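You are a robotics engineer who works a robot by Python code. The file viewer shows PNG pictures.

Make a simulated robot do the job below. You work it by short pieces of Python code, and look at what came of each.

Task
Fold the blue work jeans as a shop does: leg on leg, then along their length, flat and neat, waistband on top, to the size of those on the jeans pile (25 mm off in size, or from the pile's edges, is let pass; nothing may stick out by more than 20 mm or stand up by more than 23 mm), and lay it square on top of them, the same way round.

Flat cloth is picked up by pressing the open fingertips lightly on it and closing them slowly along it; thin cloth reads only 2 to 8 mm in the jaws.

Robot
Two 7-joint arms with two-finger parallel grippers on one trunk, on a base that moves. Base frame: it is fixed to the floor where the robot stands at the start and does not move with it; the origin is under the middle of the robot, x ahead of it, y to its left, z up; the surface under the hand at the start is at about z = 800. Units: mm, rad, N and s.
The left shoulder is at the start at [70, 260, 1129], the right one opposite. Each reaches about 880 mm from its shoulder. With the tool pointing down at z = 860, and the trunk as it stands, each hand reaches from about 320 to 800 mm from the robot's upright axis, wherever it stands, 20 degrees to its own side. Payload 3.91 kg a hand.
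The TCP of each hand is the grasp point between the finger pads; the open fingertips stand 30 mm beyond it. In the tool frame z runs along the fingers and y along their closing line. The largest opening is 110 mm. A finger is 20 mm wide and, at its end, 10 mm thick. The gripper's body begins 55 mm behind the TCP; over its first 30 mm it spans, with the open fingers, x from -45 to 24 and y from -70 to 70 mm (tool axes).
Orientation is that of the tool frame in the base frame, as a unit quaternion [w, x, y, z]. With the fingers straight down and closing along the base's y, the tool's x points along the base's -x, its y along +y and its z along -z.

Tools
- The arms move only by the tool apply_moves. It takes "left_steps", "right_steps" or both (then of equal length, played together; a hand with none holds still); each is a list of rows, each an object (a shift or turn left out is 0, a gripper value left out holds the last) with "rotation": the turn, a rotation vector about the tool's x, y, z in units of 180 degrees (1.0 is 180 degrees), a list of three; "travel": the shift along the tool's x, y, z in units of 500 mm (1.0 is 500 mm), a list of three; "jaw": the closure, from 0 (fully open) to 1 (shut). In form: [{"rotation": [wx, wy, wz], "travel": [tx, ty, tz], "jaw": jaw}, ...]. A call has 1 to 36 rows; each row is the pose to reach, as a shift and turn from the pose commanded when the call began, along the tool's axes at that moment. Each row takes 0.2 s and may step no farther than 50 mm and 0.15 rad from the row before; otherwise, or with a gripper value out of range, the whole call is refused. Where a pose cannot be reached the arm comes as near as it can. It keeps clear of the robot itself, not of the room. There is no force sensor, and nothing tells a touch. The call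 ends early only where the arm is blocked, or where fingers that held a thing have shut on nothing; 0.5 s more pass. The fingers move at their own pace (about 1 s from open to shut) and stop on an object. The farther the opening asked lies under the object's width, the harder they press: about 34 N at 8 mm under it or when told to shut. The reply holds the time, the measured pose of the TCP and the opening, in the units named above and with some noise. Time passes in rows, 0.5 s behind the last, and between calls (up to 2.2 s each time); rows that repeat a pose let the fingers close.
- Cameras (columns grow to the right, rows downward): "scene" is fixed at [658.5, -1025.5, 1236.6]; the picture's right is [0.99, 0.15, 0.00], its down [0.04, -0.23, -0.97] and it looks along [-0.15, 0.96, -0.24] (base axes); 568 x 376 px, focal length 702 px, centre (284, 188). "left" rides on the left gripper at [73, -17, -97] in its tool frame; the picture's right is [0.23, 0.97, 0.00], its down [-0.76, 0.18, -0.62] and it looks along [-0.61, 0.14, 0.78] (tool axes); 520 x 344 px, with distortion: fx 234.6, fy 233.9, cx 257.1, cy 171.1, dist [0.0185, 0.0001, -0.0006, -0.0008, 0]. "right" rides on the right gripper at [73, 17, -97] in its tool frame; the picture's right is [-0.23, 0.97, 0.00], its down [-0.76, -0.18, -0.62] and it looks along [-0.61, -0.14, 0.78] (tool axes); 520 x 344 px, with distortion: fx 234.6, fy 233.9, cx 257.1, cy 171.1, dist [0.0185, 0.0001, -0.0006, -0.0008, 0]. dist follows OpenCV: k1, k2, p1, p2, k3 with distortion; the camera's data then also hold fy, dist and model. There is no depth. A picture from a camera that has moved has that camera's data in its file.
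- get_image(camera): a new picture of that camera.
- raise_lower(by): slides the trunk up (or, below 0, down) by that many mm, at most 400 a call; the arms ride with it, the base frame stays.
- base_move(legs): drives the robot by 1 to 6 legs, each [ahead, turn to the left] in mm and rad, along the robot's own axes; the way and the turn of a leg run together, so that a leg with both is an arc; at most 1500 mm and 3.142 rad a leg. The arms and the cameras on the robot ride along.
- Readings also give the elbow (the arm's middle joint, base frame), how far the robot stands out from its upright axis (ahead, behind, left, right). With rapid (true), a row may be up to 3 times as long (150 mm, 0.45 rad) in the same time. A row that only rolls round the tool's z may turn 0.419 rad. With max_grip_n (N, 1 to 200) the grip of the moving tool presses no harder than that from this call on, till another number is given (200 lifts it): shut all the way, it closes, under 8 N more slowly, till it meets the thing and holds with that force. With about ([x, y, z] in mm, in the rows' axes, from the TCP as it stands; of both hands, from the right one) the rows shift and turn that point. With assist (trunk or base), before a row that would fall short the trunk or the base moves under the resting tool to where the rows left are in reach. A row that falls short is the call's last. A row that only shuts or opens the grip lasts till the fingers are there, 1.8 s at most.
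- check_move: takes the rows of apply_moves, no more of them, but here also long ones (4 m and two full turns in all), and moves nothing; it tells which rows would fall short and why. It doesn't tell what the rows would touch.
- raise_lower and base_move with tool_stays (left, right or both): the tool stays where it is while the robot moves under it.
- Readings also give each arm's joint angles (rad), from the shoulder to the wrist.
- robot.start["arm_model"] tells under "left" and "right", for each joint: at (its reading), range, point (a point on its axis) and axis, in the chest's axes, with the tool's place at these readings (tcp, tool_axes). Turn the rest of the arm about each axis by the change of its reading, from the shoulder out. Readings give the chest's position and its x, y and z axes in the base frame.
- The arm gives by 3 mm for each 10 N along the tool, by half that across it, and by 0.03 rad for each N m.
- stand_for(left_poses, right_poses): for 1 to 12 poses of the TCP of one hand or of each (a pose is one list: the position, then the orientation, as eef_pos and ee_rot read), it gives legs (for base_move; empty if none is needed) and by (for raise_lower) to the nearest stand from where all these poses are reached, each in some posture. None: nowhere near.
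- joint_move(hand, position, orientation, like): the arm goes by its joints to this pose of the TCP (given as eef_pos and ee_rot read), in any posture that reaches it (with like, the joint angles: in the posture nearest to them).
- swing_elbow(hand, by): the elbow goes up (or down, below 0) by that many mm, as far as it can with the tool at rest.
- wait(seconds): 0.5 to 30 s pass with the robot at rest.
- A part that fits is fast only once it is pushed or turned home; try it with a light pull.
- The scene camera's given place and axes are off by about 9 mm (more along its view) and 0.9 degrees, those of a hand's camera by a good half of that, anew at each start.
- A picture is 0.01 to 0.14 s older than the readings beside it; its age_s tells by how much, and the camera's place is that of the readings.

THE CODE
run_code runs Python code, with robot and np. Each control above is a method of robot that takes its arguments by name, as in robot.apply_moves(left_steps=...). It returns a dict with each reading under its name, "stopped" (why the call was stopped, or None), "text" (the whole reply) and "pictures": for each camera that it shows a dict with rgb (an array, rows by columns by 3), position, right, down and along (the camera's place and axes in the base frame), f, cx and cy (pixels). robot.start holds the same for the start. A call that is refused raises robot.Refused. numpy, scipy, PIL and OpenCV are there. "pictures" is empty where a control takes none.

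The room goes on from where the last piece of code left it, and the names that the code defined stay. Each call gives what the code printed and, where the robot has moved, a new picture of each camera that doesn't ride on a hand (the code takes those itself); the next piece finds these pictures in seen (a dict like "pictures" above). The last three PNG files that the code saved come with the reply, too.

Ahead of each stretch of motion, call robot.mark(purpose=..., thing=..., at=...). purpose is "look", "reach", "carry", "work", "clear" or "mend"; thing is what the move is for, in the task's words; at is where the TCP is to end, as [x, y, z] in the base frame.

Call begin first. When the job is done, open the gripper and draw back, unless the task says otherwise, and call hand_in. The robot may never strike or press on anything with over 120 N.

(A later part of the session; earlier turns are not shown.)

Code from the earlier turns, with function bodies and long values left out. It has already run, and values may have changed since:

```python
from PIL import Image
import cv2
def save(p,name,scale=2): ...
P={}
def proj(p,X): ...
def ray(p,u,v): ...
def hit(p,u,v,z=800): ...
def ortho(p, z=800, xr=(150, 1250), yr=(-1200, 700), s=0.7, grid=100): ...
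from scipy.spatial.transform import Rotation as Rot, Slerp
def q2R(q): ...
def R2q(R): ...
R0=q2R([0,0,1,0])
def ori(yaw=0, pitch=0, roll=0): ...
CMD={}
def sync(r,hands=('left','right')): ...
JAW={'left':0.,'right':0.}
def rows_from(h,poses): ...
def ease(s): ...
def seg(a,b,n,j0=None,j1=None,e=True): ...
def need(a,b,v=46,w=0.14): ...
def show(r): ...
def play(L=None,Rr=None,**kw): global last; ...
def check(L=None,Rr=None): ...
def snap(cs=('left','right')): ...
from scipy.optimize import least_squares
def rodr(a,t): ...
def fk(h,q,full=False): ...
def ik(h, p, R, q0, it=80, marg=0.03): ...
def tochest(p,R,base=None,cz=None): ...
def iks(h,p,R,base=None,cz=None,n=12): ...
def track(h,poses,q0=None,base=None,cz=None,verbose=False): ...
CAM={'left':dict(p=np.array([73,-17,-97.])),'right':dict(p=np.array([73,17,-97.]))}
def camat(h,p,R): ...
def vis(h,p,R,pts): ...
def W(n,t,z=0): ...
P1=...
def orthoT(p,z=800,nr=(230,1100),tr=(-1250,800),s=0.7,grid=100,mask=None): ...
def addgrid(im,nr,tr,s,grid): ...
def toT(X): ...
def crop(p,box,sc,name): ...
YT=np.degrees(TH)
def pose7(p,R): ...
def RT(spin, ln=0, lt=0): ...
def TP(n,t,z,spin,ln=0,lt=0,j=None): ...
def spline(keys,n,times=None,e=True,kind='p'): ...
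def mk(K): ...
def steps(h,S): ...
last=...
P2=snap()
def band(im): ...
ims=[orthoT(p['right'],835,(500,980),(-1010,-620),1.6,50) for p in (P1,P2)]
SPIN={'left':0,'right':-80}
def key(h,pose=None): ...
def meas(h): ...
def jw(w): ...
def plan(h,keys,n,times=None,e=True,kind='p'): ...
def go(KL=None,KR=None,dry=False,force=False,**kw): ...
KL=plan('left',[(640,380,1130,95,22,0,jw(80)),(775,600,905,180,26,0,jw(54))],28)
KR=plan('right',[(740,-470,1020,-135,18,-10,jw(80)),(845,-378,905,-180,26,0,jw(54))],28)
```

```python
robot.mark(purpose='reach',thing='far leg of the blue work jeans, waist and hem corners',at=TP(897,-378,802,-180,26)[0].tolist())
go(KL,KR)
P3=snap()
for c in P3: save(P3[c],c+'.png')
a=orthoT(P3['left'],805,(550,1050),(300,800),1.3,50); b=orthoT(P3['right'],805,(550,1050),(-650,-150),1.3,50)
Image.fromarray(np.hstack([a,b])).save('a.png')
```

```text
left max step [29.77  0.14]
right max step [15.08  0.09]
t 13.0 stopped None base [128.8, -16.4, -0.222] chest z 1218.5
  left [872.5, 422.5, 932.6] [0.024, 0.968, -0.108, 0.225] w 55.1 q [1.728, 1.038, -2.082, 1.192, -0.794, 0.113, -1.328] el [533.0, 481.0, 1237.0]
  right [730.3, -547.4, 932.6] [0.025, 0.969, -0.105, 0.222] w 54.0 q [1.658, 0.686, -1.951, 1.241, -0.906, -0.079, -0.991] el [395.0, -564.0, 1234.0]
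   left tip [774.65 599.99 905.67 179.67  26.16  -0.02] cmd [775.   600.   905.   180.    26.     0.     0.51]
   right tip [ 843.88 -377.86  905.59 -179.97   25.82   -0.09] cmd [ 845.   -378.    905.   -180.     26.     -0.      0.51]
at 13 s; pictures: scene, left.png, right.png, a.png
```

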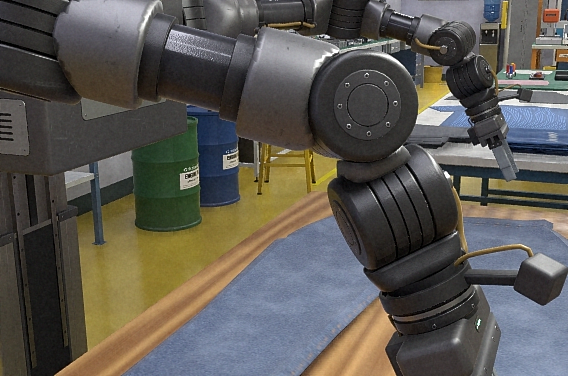

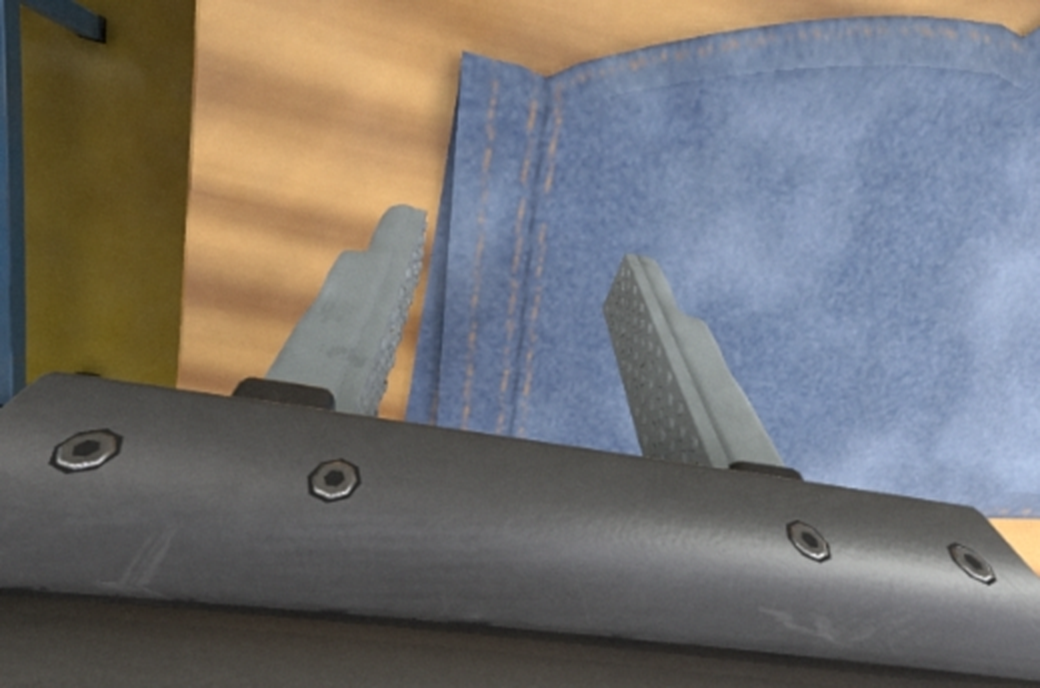

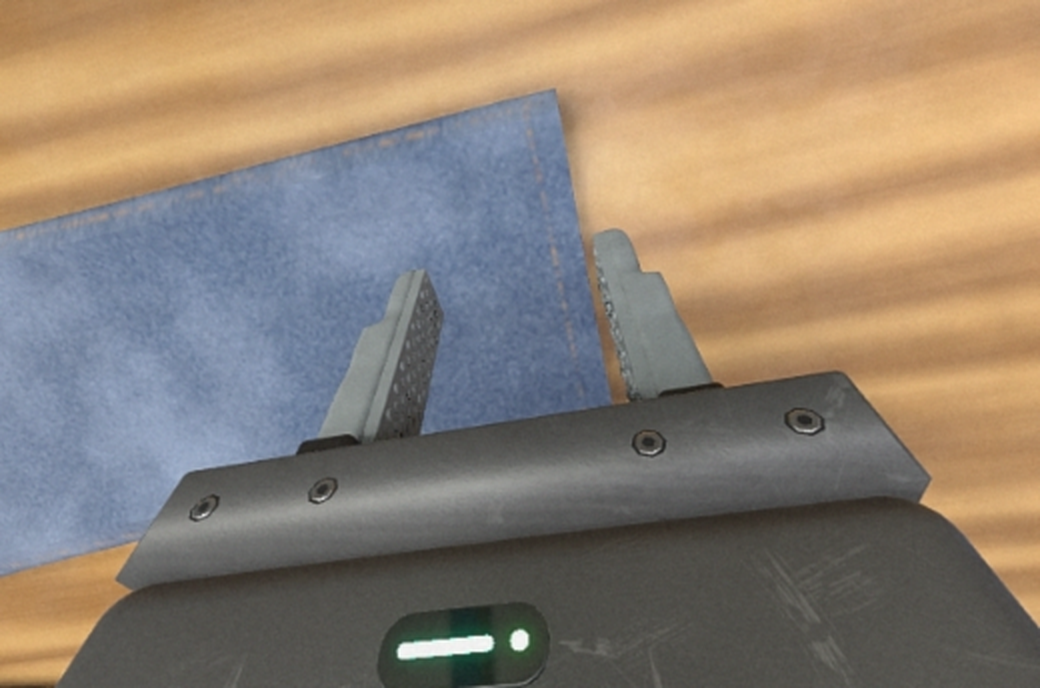

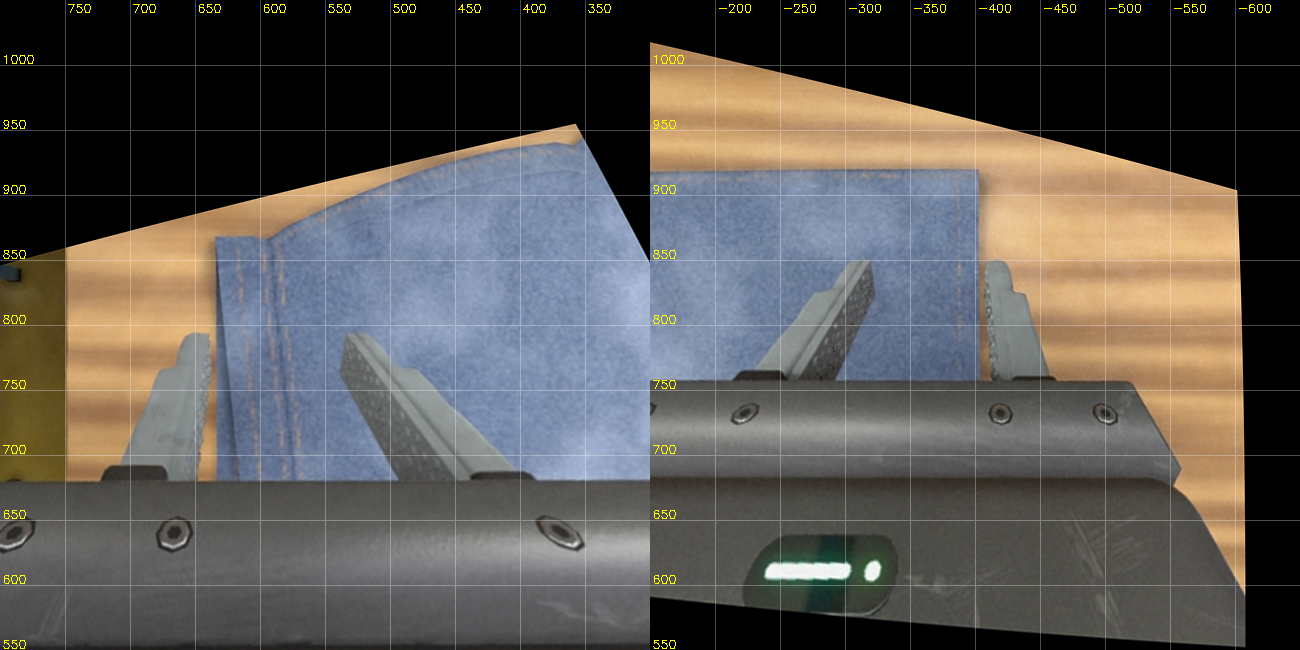

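```python
def validmask(p,h):
    im=cv2.GaussianBlur(np.asarray(p['rgb']).astype(np.float32),(0,0),1.2); R_,G_,B_=im[...,0],im[...,1],im[...,2]
    m=((B_-R_>18)&(B_>70))|((R_-B_>45)&(R_-G_>22))
    m=cv2.morphologyEx(m.astype(np.uint8),cv2.MORPH_CLOSE,np.ones((5,5),np.uint8))
    return cv2.erode(m,np.ones((3,3),np.uint8))
VIEWS=[('left',P['left']),('right',P['right']),('scene',P['scene']),('left',P1['left']),('left',P2['left']),('left',P3['left']),('right',P3['right'])]
NR,TR=(280,1060),(-640,760)
OR=[orthoT(p,803,NR,TR,1,0,validmask(p,h)) for h,p in VIEWS]
def band2(im,m):
    g=im.astype(np.float32)@np.array([.6,.3,.1],np.float32); return cv2.GaussianBlur(g,(0,0),2.5)-cv2.GaussianBlur(g,(0,0),14)
BD=[band2(*o) for o in OR]
M=[]
for a in range(len(VIEWS)):
  for b in range(a+1,len(VIEWS)):
    sc='scene' in (VIEWS[a][0],VIEWS[b][0]); h=36; sr=18; st=60 if sc else 18
    cnt=0
    for i in range(h+sr,OR[0][1].shape[0]-h-sr,30):
      for j in range(h+st,OR[0][1].shape[1]-h-st,30):
        if OR[a][1][i-h-8:i+h+8,j-h-8:j+h+8].min()==0: continue
        pa=OR[a][0][i-h:i+h,j-h:j+h].astype(int)
        if ((pa[...,2]-pa[...,0])>10).mean()<0.995: continue
        m=cv2.matchTemplate(BD[b][i-h-sr:i+h+sr,j-h-st:j+h+st],BD[a][i-h:i+h,j-h:j+h],cv2.TM_CCOEFF_NORMED)
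        u,v=np.unravel_index(m.argmax(),m.shape)
        if m.max()<0.8 or u in (0,m.shape[0]-1) or v in (0,m.shape[1]-1): continue
        i2,j2=i+u-sr,j+v-st
        if OR[b][1][i2-h-8:i2+h+8,j2-h-8:j2+h+8].min()==0: continue
        sp=lambda a_,b_,c_:0.5*(a_-c_)/(a_-2*b_+c_)
        cu=2*m[u,v]-m[u-1,v]-m[u+1,v]; cv_=2*m[u,v]-m[u,v-1]-m[u,v+1]
        if min(cu,cv_)<0.25*max(cu,cv_): continue
        Xa=W(NR[1]-i,TR[1]-j,803); Xb=W(NR[1]-i2-sp(m[u-1,v],m[u,v],m[u+1,v]),TR[1]-j2-sp(m[u,v-1],m[u,v],m[u,v+1]),803)
        M.append((a,b,proj(VIEWS[a][1],Xa)[0],proj(VIEWS[b][1],Xb)[0],toT(Xb-Xa)[:2])); cnt+=1
    if cnt: print(a,b,cnt,np.median([x[4] for x in M[-cnt:]],0))
VIEWS+= [('right',P1['right']),('right',P2['right'])]
# table edges
def edgepts(p,side):
    im=orthoT(p,800,(230,1100),(-1100,830),1,0).astype(np.float32); im=cv2.GaussianBlur(im,(0,0),1.5)
    w=im[...,0]-im[...,1]; vm=im.sum(2)>0; out=[]
    rngs={'near':[(295,t) for t in range(-950,720,50)],'far':[(1043,t) for t in range(-950,720,50)],'left':[(n,748) for n in range(330,1020,40)],'right':[(n,-990) for n in range(330,1020,40)]}[side]
    d={'near':(1,0),'far':(-1,0),'left':(0,-1),'right':(0,1)}[side]
    for n,t in rngs:
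        s=np.arange(-30,31); ii=(1100-(n+s*d[0])).astype(int); jj=(830-(t+s*d[1])).astype(int)
        pr=w[ii,jj]
        if not vm[ii,jj].all() or pr[-10:].min()<30 or pr[:8].max()>24 or im[ii[:8],jj[:8]].mean()<25: continue
        th=(pr[:8].mean()+pr[-20:].mean())/2; k=np.argmax(pr>th); s0=s[k]-(pr[k]-th)/(pr[k]-pr[k-1])
        out.append((n+s0*d[0]-.5,t+s0*d[1]-.5))
    return out
ED=[]
for k,(h,p) in enumerate(VIEWS):
    for side in ('near','far','left','right'):
        if h=='scene' and side!='near': continue
        e=edgepts(p,side)
        if e: print(k,side,len(e),np.array(e[0]),np.array(e[-1]))
        ED+=[(k,side,proj(p,W(n,t,800))[0]) for n,t in e]
```

```text
0 1 24 [ 0.16 -7.96]
0 2 19 [ 6.96 35.23]
0 3 20 [-4.74 -4.31]
1 2 5 [ 6.9  21.99]
1 3 4 [-1.65  8.01]
2 3 37 [-13.43 -45.61]
2 4 2 [-16.87 -43.67]
2 5 1 [ -7.22 -58.76]
3 4 63 [-3.26  0.87]
3 5 11 [ 8.01 -9.  ]
4 5 14 [12.07 -8.74]
0 near 10 [285.72 249.5 ] [282.15 699.5 ]
0 left 4 [329.5  748.26] [449.5  749.87]
1 far 5 [1036.54 -850.5 ] [1030.95  699.5 ]
2 near 19 [ 305.02 -200.5 ] [294.77 699.5 ]
3 far 21 [1046.06 -300.5 ] [1044.74  699.5 ]
3 left 11 [449.5  742.02] [1009.5   746.24]
4 far 22 [1047.  -350.5] [1039.91  699.5 ]
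4 left 6 [809.5  744.36] [1009.5   745.66]
5 left 4 [729.5  751.77] [849.5  751.82]
7 near 3 [ 305.38 -900.5 ] [ 304.99 -700.5 ]
7 far 10 [1039.55 -950.5 ] [1040.15 -400.5 ]
7 right 4 [ 329.5  -985.43] [1009.5  -985.65]
8 near 5 [ 301.71 -950.5 ] [ 299.28 -600.5 ]
8 far 6 [1040.72 -900.5 ] [1040.9 -650.5]
8 right 6 [ 329.5  -994.92] [ 929.5  -992.81]
at 13 s; pictures: none, as the robot has not moved
```

```python
def corr(h,p,x):
    x=x[{'left':0,'right':6,'scene':12}[h]:][:6]
    B=np.array([p['right'],p['down'],p['along']]).T
    B2=B@Rot.from_rotvec(np.radians(x[3:])).as_matrix()
    c=dict(p); c['position']=p['position']+B@x[:3]; c['right'],c['down'],c['along']=B2.T
    return c
def normxy(p,uv):
    x=(uv[0]-p['cx'])/p['f']; y=(uv[1]-p['cy'])/p.get('fy',p['f'])
    if 'dist' in p: x,y=cv2.undistortPoints(np.array([[[x,y]]],float),np.eye(3),np.array(p['dist'],float))[0,0]
    return np.array([x,y,1.])
def hitn(c,xy,z):
    d=np.array([c['right'],c['down'],c['along']]).T@xy; return c['position']+d*(z-c['position'][2])/d[2]
Mn=[(a,b,normxy(VIEWS[a][1],ua),normxy(VIEWS[b][1],ub)) for a,b,ua,ub,_ in M]
En=[(k,s,normxy(VIEWS[k][1],u)) for k,s,u in ED]
# fingertip inner corners (tool frame) seen in the hand cameras (pixels of the 2x pictures)
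FT=[('left',(10,-55,30),(318,188)),('left',(-10,-55,30),(321,250)),('left',(10,55,30),(720,273)),('left',(-10,55,30),(686,320)),
    ('left',(10,-27.5,30),(426,211)),('left',(10,27.5,30),(628,255)),('left',(-10,27.5,30),(604,303)),
    ('right',(10,-55,30),(346,286)),('right',(-10,-55,30),(370,328)),('right',(10,55,30),(685,214)),('right',(-10,55,30),(685,272)),
    ('right',(10,-27,30),(424,270)),('right',(-10,-27,30),(443,315)),('right',(10,27,30),(593,237))]
def toolcam(h):
    c={k:P[h][k] for k in ('f','fy','cx','cy','dist')}; c['position']=CAM[h]['p']
    for k in ('right','down','along'): c[k]=CAM[h][k]
    return c
def resid(x,parts=False):
    C=[corr(h,p,x) for h,p in VIEWS]; zt=800+x[18]; dz=4+x[19]; r1=[];r2=[];r3=[]
    for a,b,ua,ub in Mn:
        d=toT(hitn(C[a],ua,zt+dz)-hitn(C[b],ub,zt+dz))[:2]; sc=2 in (a,b)
        r1+=list(d/(np.array([3,8]) if sc else 3))
    for k,s,u in En:
        n,t,_=toT(hitn(C[k],u,zt)); n,t=n+x[20]/1000*t,t-x[20]/1000*n
        r2.append({'near':n-295-x[21],'far':n-1043-x[22],'left':t-748-x[23],'right':t+990-x[24]}[s]/3)
    for h,X,u in FT: r3+=list((proj(corr(h,toolcam(h),x),np.array(X,float))[0]-np.array(u)/2)/2.5)
    pr=np.r_[x[0:3]/3,x[3:6]/.35,x[6:9]/3,x[9:12]/.35,x[12:15]/7,x[15:18]/.6,x[18]/5,x[19]/3]
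    if parts: return r1,r2,r3
    return np.r_[r1,r2,r3,pr]
sol=least_squares(resid,np.zeros(25),loss='soft_l1'); XC=sol.x
print(XC[:6],XC[6:12],XC[12:18],XC[18:],sep='\n'); print([np.sqrt(np.mean(np.square(r))) for r in resid(XC,True)],[np.sqrt(np.mean(np.square(r))) for r in resid(XC*0,True)])
print(np.sqrt(np.diag(np.linalg.inv(sol.jac.T@sol.jac))))
print(np.array(resid(XC,True)[2]).reshape(-1,2)*2.5)
```

```text
[-2.59  1.99 10.72  0.25  0.12  0.22]
[-0.27  1.73 -8.66 -0.1  -0.02  0.16]
[-3.14 -2.3  -3.29 -0.55 -0.53  0.57]
[ -3.78   2.55   0.81  -2.83   7.07  -1.06 -13.32]
[np.float64(0.24181796265888644), np.float64(0.5233350105274728), np.float64(0.7189214128771608)] [np.float64(2.993560405675749), np.float64(1.7763503163114802), np.float64(2.0837268775506703)]
[0.79 0.67 0.84 0.08 0.09 0.04 0.72 0.86 1.25 0.11 0.11 0.07 3.74 2.78 3.29 0.13 0.16 0.13 1.42 1.01 1.08 0.99 1.35 1.82 2.63]
[[ 2.89 -2.81]
 [ 2.21  0.58]
 [-2.45 -3.19]
 [-0.82  0.5 ]
 [ 2.71 -2.56]
 [-1.   -3.63]
 [-1.    1.06]
 [-0.44 -1.05]
 [ 0.16  1.2 ]
 [-0.52 -1.46]
 [-0.27 -1.91]
 [ 0.48 -1.53]
 [ 0.88  0.37]
 [-1.17 -2.82]]
at 13 s; pictures: none, as the robot has not moved
```

```python
ZT=800+XC[18]
def cc(h,p): return corr(h,p,XC)
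def snap(cs=('left','right')):
    return {c:cc(c,robot.get_image(camera=c)['pictures'][c]) for c in cs}
def mosaic(vs,z,nr,tr,s,grid=50):
    acc=0;wt=0
    for h,p in vs:
        im,m=orthoT(p,z,nr,tr,s,0,validmask(p,h)); w=cv2.distanceTransform(m,cv2.DIST_L2,3).clip(0,15)[...,None]*(0.05 if h=='scene' else 1)
        acc=acc+im*w; wt=wt+w
    return addgrid((acc/np.maximum(wt,1e-6)).astype(np.uint8),nr,tr,s,grid)
VC=[(h,cc(h,p)) for h,p in VIEWS]
Image.fromarray(mosaic([v for v in VC if v[0]!='scene'],802,(270,1060),(-500,780),1.1)).save('a.png')
A,B=VC[7][1],VC[8][1]
for z in range(815,850,5):
    a=band(orthoT(A,z,(620,880),(-880,-760),1,0)); b=band(orthoT(B,z,(590,910),(-910,-730),1,0))
    m=cv2.matchTemplate(b,a,cv2.TM_CCOEFF_NORMED); i,j=np.unravel_index(m.argmax(),m.shape); print(z,round(float(m.max()),2),i-30,j-30)
Image.fromarray(np.hstack([orthoT(p,836,(500,980),(-1010,-620),1.6,50) for p in (A,B)])).save('b.png')
Image.fromarray(np.hstack([orthoT(VC[5][1],806,(700,950),(450,700),2.6,25),orthoT(VC[6][1],804,(700,950),(-500,-250),2.6,25)])).save('c.png')
```

```text
815 0.85 9 -22
820 0.88 8 -19
825 0.9 7 -17
830 0.91 5 -13
835 0.91 4 -9
840 0.91 3 -6
845 0.9 2 -2
at 13 s; pictures: a.png, b.png, c.png
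```

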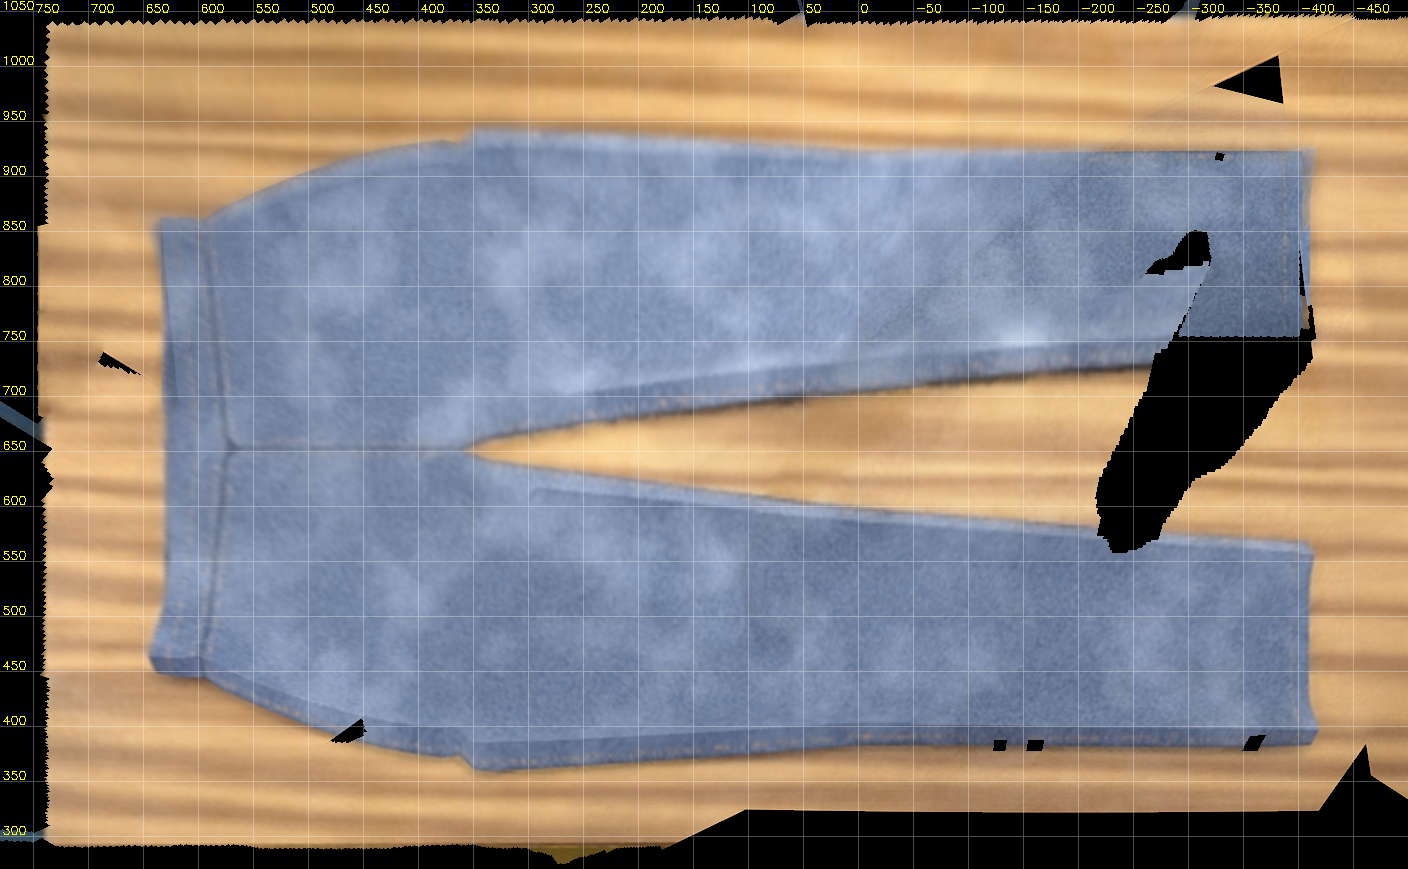

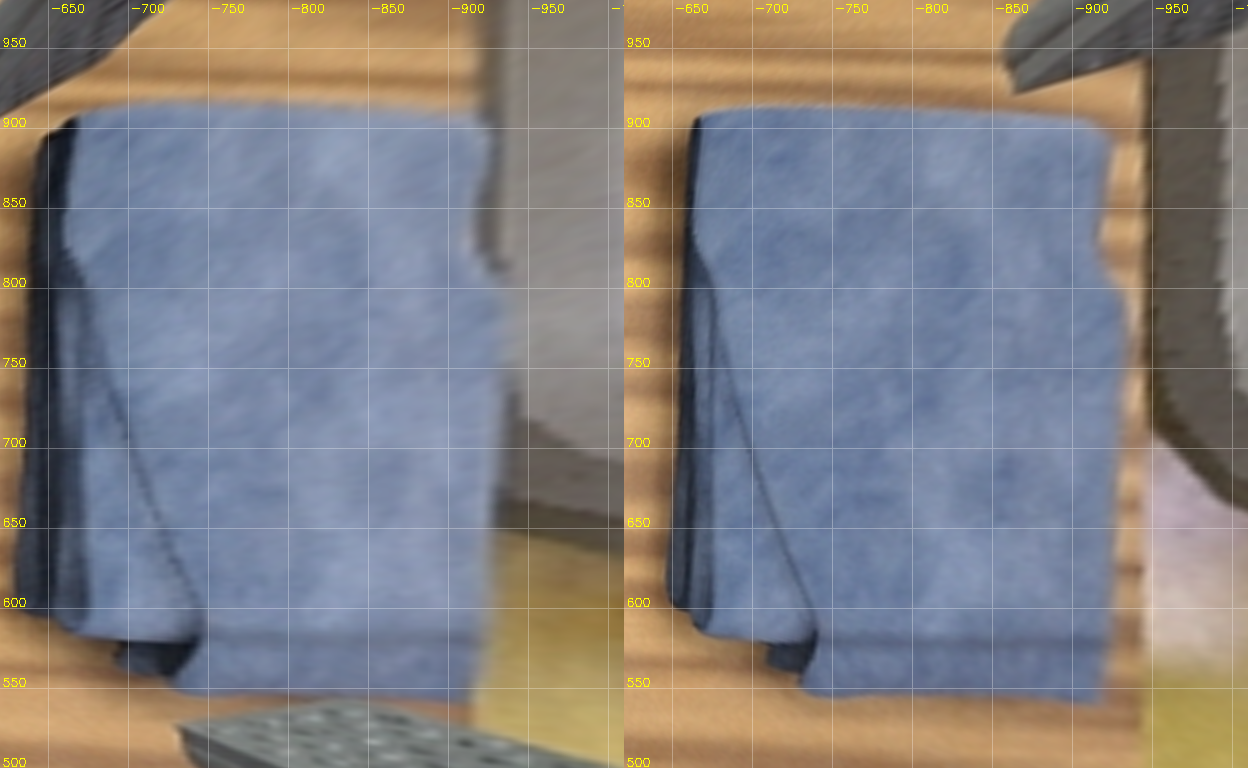

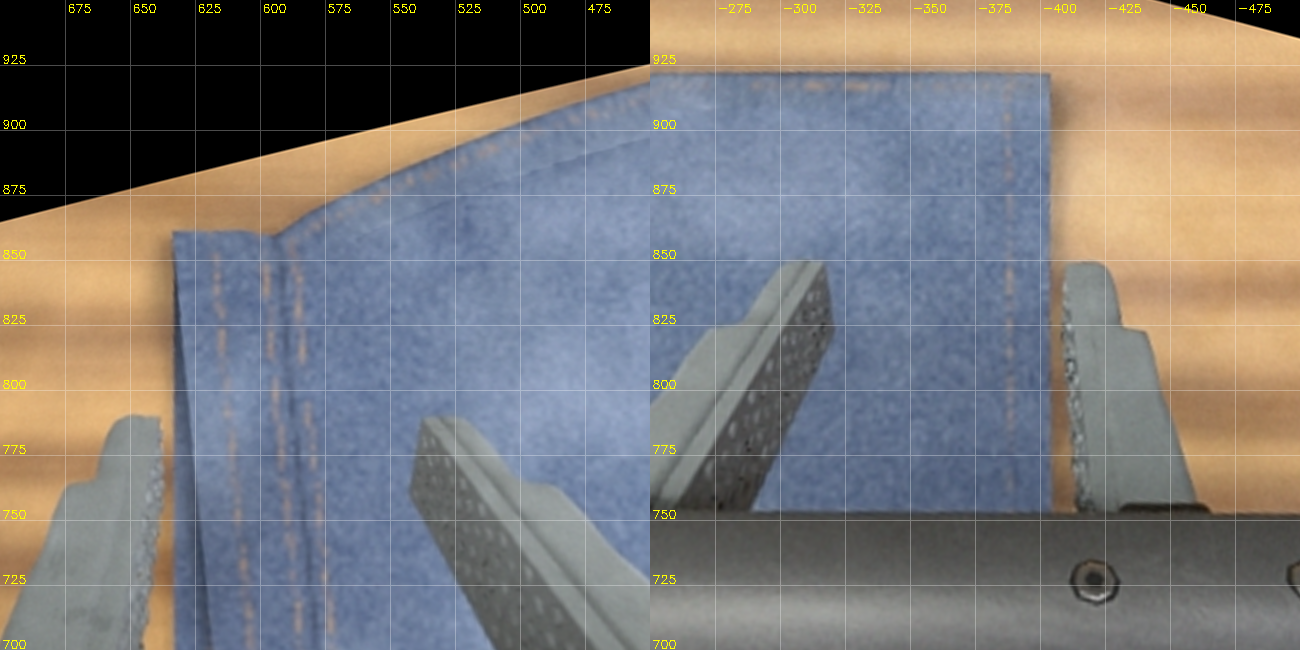

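```python
KL=plan('left',[(832,594,830),(845,593,801.5)],9,times=[0,1,2])
KR=plan('right',[(893,-365,830),(906,-364,801.5)],9,times=[0,1,2])
go(KL,KR)
def avg(n=6):
    out={'left':[],'right':[]}
    for i in range(n):
        r=robot.get_image(camera='left')
        if 'left_eef_pos' not in r: return None
        for h in out: out[h].append(key(h,(np.array(r[h+'_eef_pos']),q2R(r[h+'_ee_rot'])))[:6])
    return {h:np.mean(v,0) for h,v in out.items()}
print(avg())
P4=snap()
for c in P4: save(P4[c],c+'.png')
```

```text
left max step [25.35  0.  ]
right max step [24.06  0.  ]
t 15.3 stopped None base [128.8, -16.4, -0.222] chest z 1218.6
  left [939.1, 400.9, 833.0] [0.023, 0.968, -0.104, 0.226] w 53.6 q [1.388, 0.674, -2.105, 0.517, -0.581, 0.408, -1.344] el [599.0, 367.0, 1146.0]
  right [792.5, -546.7, 834.6] [0.025, 0.968, -0.106, 0.225] w 54.0 q [1.417, 0.384, -2.009, 0.607, -0.719, 0.145, -1.154] el [461.0, -474.0, 1151.0]
   left tip [844.38 593.31 806.1  180.14  26.27   0.21] cmd [845.   593.   801.5  180.    26.     0.     0.51]
   right tip [ 904.64 -363.81  807.68 -180.1    26.18   -0.09] cmd [ 906.   -364.    801.5  -180.     26.      0.      0.51]
None
at 15 s; pictures: scene, left.png, right.png
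```

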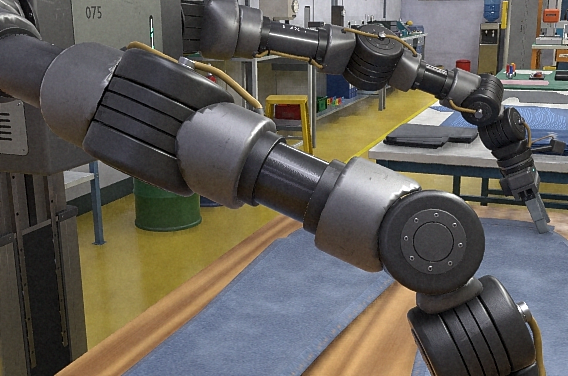

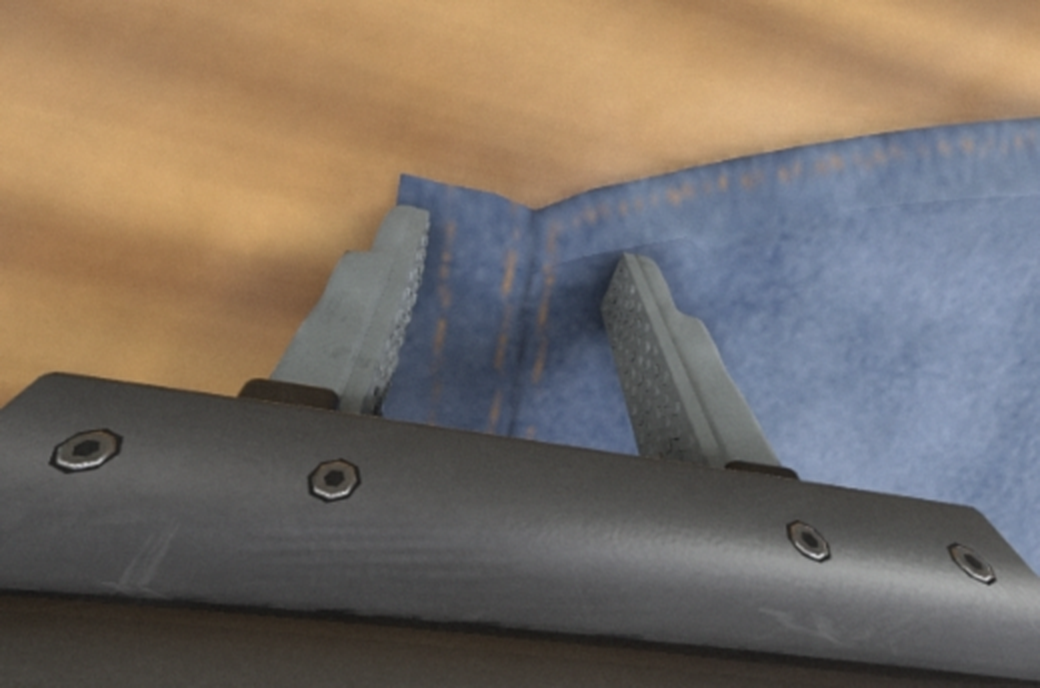

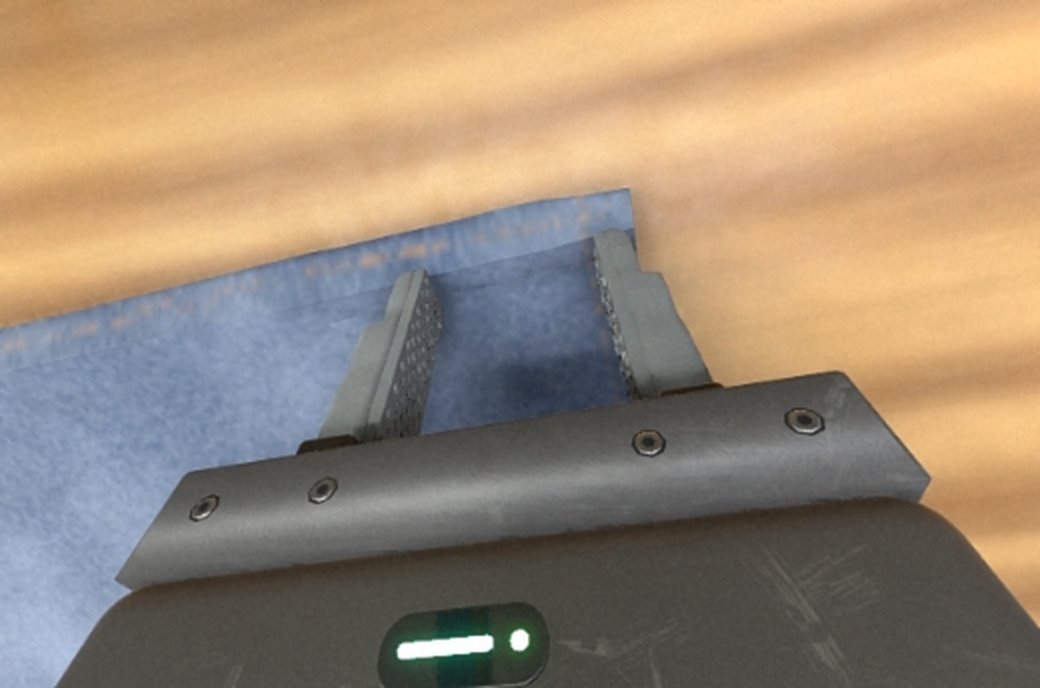

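```python
def pinch_rows(h,w0,dn,dt,z,n=8,wend=14,hold=4):
    # the hand follows by (dn,dt)*half the closing, so that one finger stays put
    k=np.array(key(h)); out=[]
    for i in range(1,n+1):
        w=w0+(wend-w0)*i/n; q=k.copy(); q[0]+=dn*(w0-w)/2; q[1]+=dt*(w0-w)/2; q[2]=z; q[6]=jw(w); out.append(q)
    q=q.copy(); q[0]+=dn*3; q[1]+=dt*3; q[6]=1
    return out+[q]*hold
robot.mark(purpose='work',thing='blue work jeans: pinch the far leg and fold leg on leg',at=TP(460,570,815,90)[0].tolist())
go(pinch_rows('left',54,0,-1,803.5),pinch_rows('right',54,0,1,805))
P4=snap()
for c in P4: save(P4[c],c+'.png')
```

```text
left max step [3.2 0. ]
right max step [4.3 0. ]
t 17.8 stopped None base [128.8, -16.4, -0.222] chest z 1218.5
  left [934.9, 378.8, 833.5] [0.024, 0.968, -0.104, 0.225] w 6.8 q [1.417, 0.709, -2.065, 0.663, -0.607, 0.298, -1.323] el [596.0, 378.0, 1157.0]
  right [798.1, -525.3, 835.2] [0.024, 0.967, -0.107, 0.228] w 2.3 q [1.424, 0.377, -1.986, 0.668, -0.731, 0.084, -1.117] el [463.0, -472.0, 1154.0]
   left tip [844.98 570.76 806.58 180.14  26.17   0.08] cmd [845.  570.  803.5 180.   26.    0.    1. ]
   right tip [ 905.68 -341.65  808.36 -180.23   26.52    0.04] cmd [ 906. -341.  805. -180.   26.    0.    1.]
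at 18 s; pictures: scene, left.png, right.png
```

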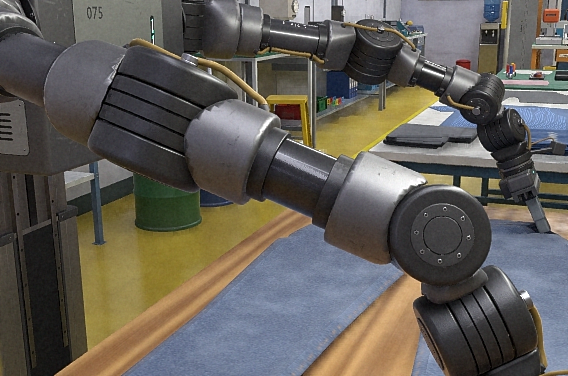

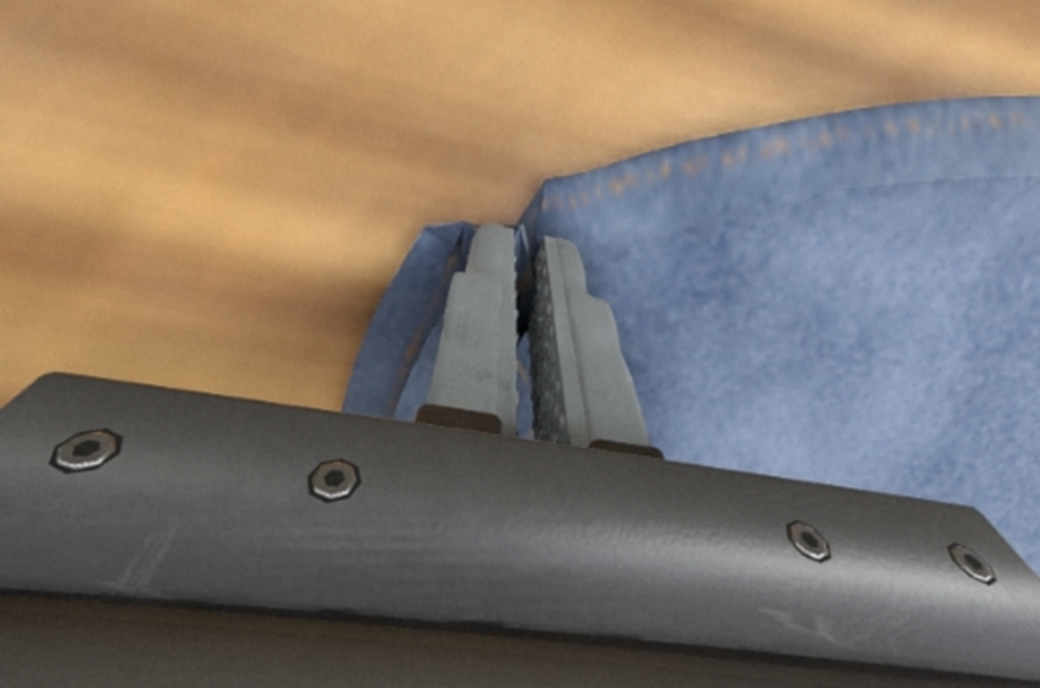

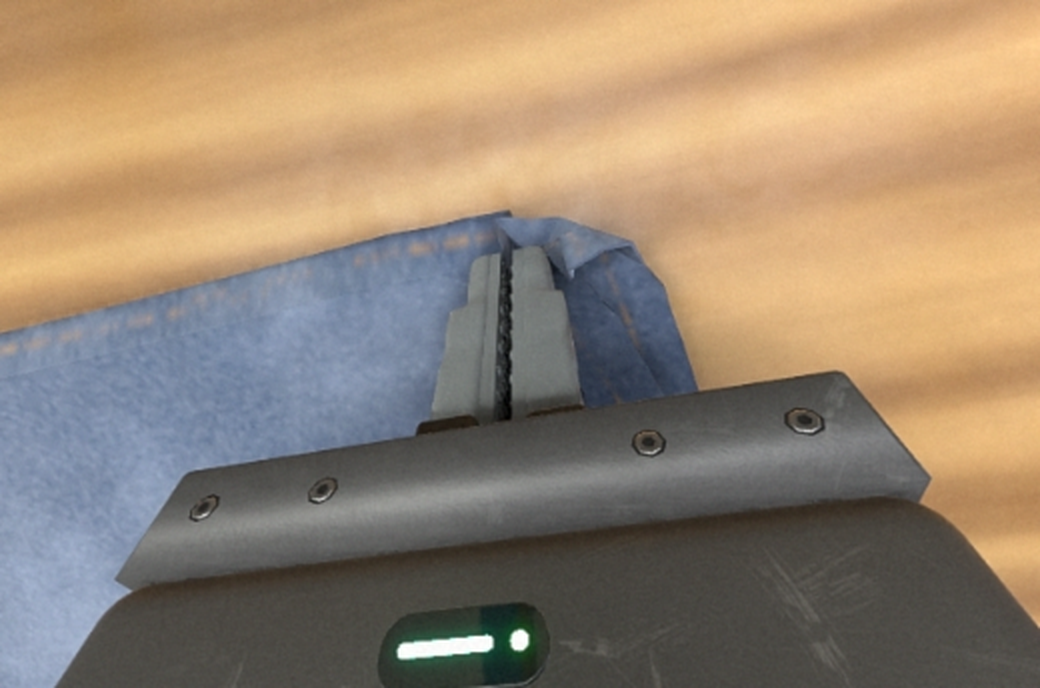

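```python
KL=plan('left',[(832,571,850,178,26),(780,572,925,163,22)],9,times=[0,1,2.6])
KR=plan('right',[(893,-342,855,-178,26),(825,-343,935,-163,22)],9,times=[0,1,2.6])
go(KL,KR)
P4=snap()
for c in P4: save(P4[c],c+'.png')
```

```text
left max step [20.23  0.07]
right max step [23.1   0.07]
t 20.1 stopped None base [128.8, -16.4, -0.222] chest z 1219.3
  left [873.6, 393.2, 953.4] [-0.006, 0.949, -0.25, 0.191] w 6.3 q [1.827, 0.951, -2.192, 1.199, -0.859, 0.173, -1.527] el [550.0, 458.0, 1263.0]
  right [721.1, -508.8, 963.8] [0.046, 0.981, 0.037, 0.183] w 2.3 q [1.763, 0.637, -2.009, 1.33, -1.0, -0.021, -1.145] el [405.0, -551.0, 1268.0]
   left tip [780.04 571.51 925.59 162.88  22.04  -0.22] cmd [780. 572. 925. 163.  22.   0.   1.]
   right tip [ 824.66 -342.    935.94 -163.28   21.76    0.17] cmd [ 825. -343.  935. -163.   22.    0.    1.]
at 20 s; pictures: scene, left.png, right.png
```

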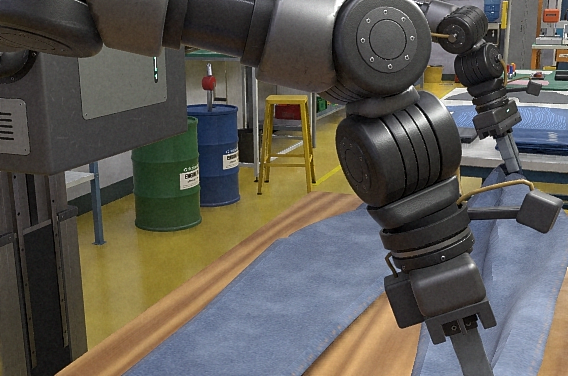

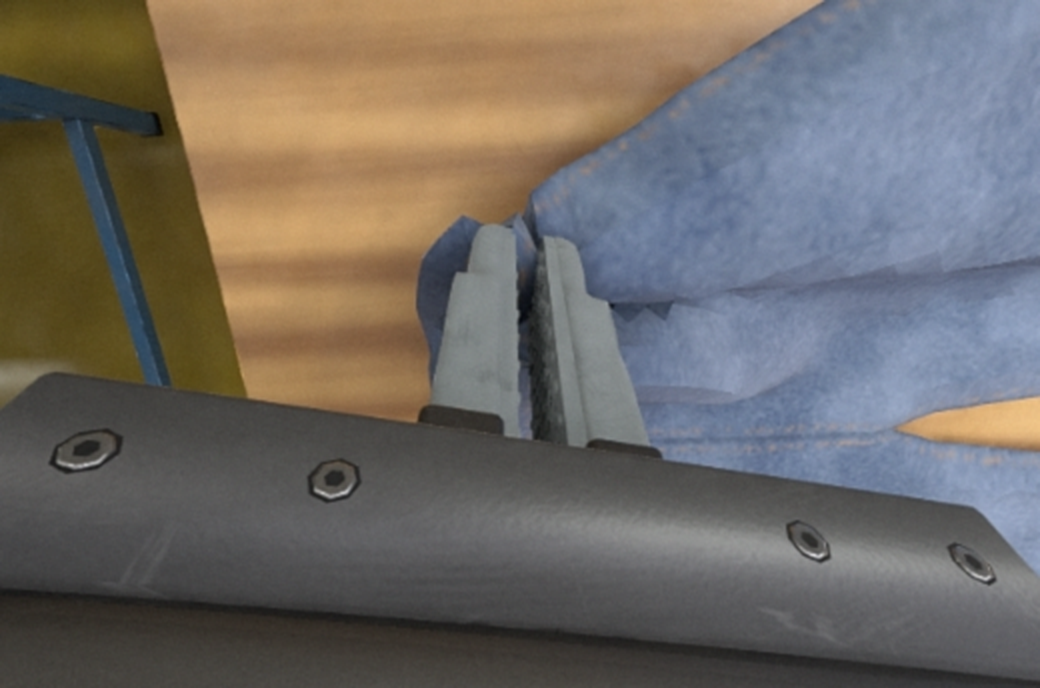

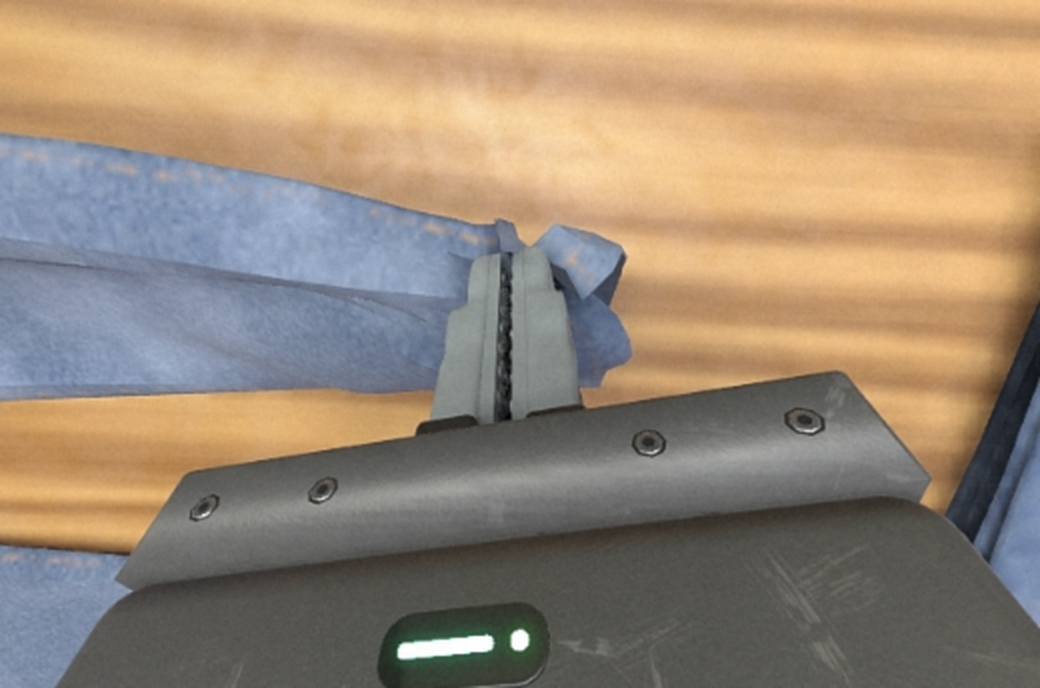

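```python
KL=plan('left',[(700,573,962,143,17),(610,574,965,122,12)],9,times=[0,1,2])
KR=plan('right',[(725,-344,968,-143,17),(600,-345,962,-122,12)],9,times=[0,1,2.1])
go(KL,KR)
P4=snap()
for c in P4: save(P4[c],c+'.png')
save(snap(('scene',))['scene'],'scene.png')
```

```text
left max step [23.86  0.11]
right max step [31.74  0.11]
t 23.1 stopped None base [128.8, -16.4, -0.222] chest z 1218.5
  left [712.7, 431.0, 994.3] [-0.039, 0.813, -0.572, 0.1] w 6.1 q [2.138, 1.299, -2.185, 1.731, -1.283, 0.052, -2.164] el [446.0, 548.0, 1271.0]
  right [505.4, -463.9, 991.3] [0.059, 0.917, 0.384, 0.088] w 2.3 q [2.007, 0.955, -2.07, 2.185, -1.232, -0.07, -1.401] el [294.0, -619.0, 1307.0]
   left tip [609.93 573.83 964.99 122.14  12.32  -0.31] cmd [610. 574. 965. 122.  12.   0.   1.]
   right tip [ 599.55 -344.41  961.97 -122.16   12.16    0.27] cmd [ 600. -345.  962. -122.   12.    0.    1.]
at 24 s; pictures: scene, left.png, right.png, scene.png
```

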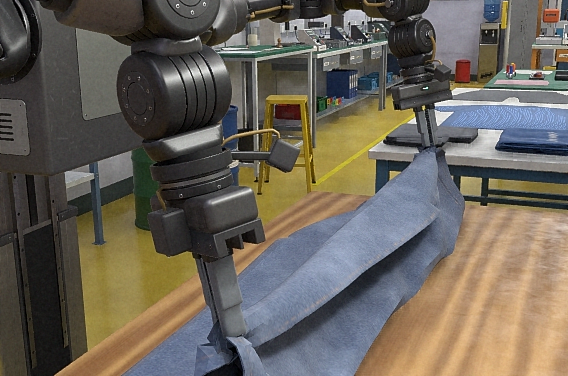

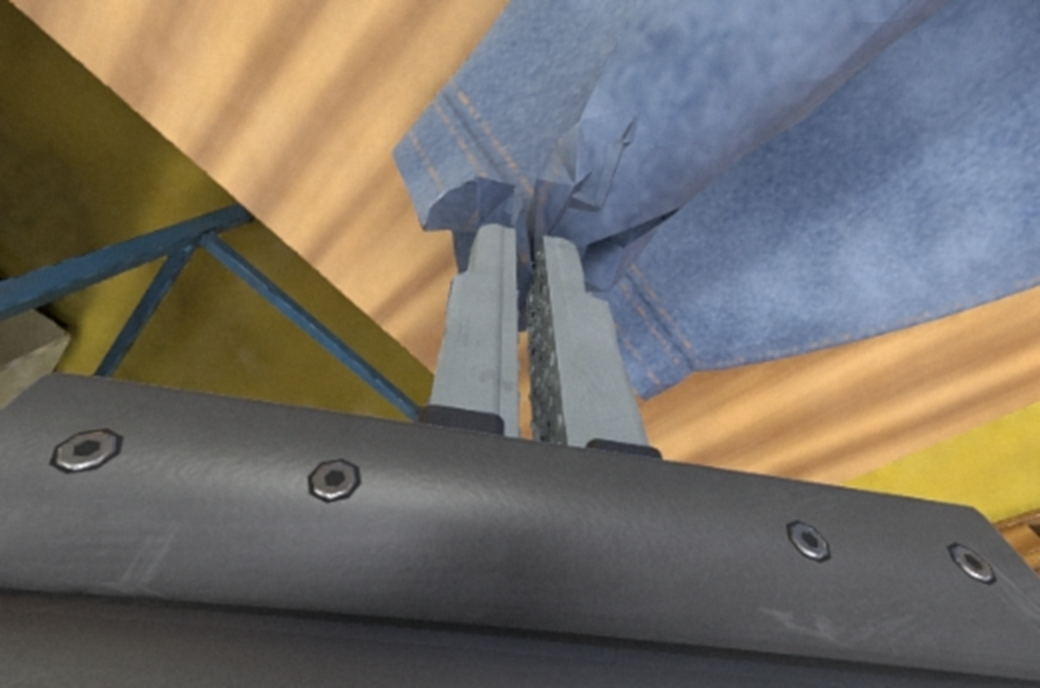

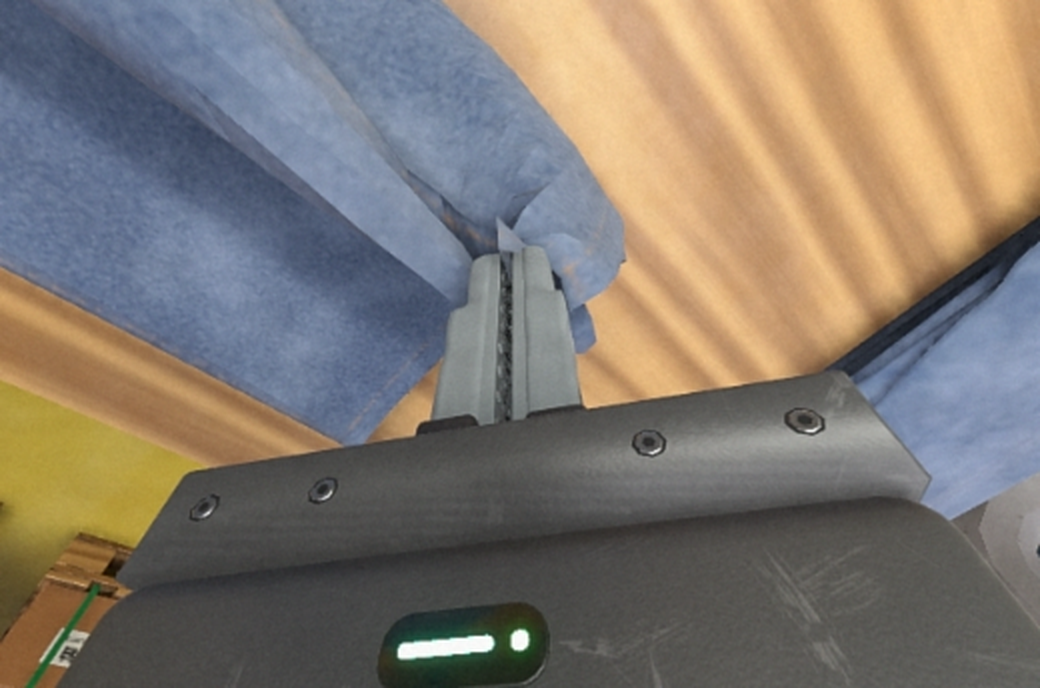

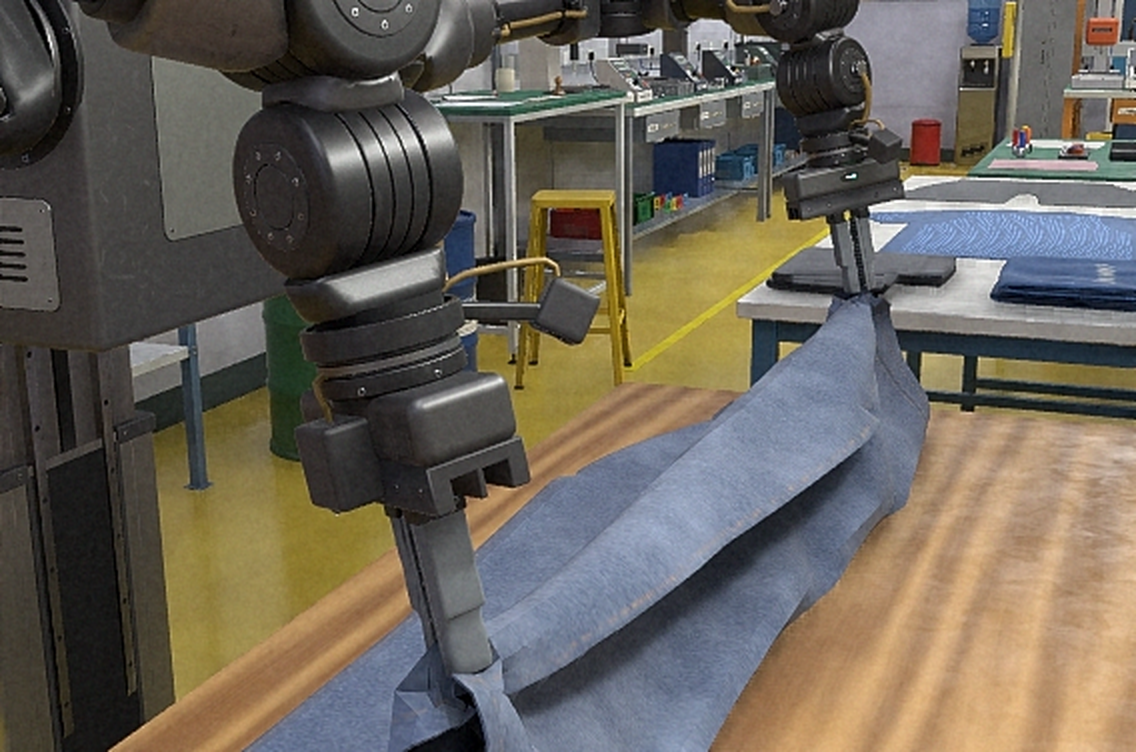

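```python
ok=False
for sl,sr,le in ((80,-70,5),(85,-80,3),(90,-90,0)):
    KL=plan('left',[(525,574,918,102,6),(467,573,826,sl,le)],12,times=[0,1,2.1])
    KR=plan('right',[(485,-345,905,-100,4),(405,-344,826,sr,0)],12,times=[0,1.1,2.1])
    if go(KL,KR,dry=True): ok=True; break
if ok:
    go(KL,KR)
    P4=snap()
    for c in P4: save(P4[c],c+'.png')
    save(snap(('scene',))['scene'],'scene.png')
```

```text
left max step [21.01  0.08]
right max step [24.8   0.11]
every row is in reach
left max step [21.01  0.08]
right max step [24.8   0.11]
t 27.1 stopped None base [128.8, -16.4, -0.222] chest z 1219.0
  left [576.4, 459.6, 856.3] [0.032, -0.558, 0.829, -0.035] w 4.3 q [1.941, 1.553, -2.337, 1.969, -1.112, -0.176, -2.936] el [372.0, 585.0, 1209.9]
  right [322.0, -422.2, 856.5] [0.0, 0.659, 0.752, 0.004] w 2.3 q [1.817, 0.941, -2.552, 2.508, -0.92, -0.497, -2.173] el [305.0, -624.0, 1252.0]
   left tip [467.1  572.59 826.43  80.29   5.43  -0.12] cmd [467. 573. 826.  80.   5.   0.   1.]
   right tip [ 405.27 -343.    826.5   -70.06    0.22    0.4 ] cmd [ 405. -344.  826.  -70.   -0.    0.    1.]
at 27 s; pictures: scene, left.png, right.png, scene.png
```

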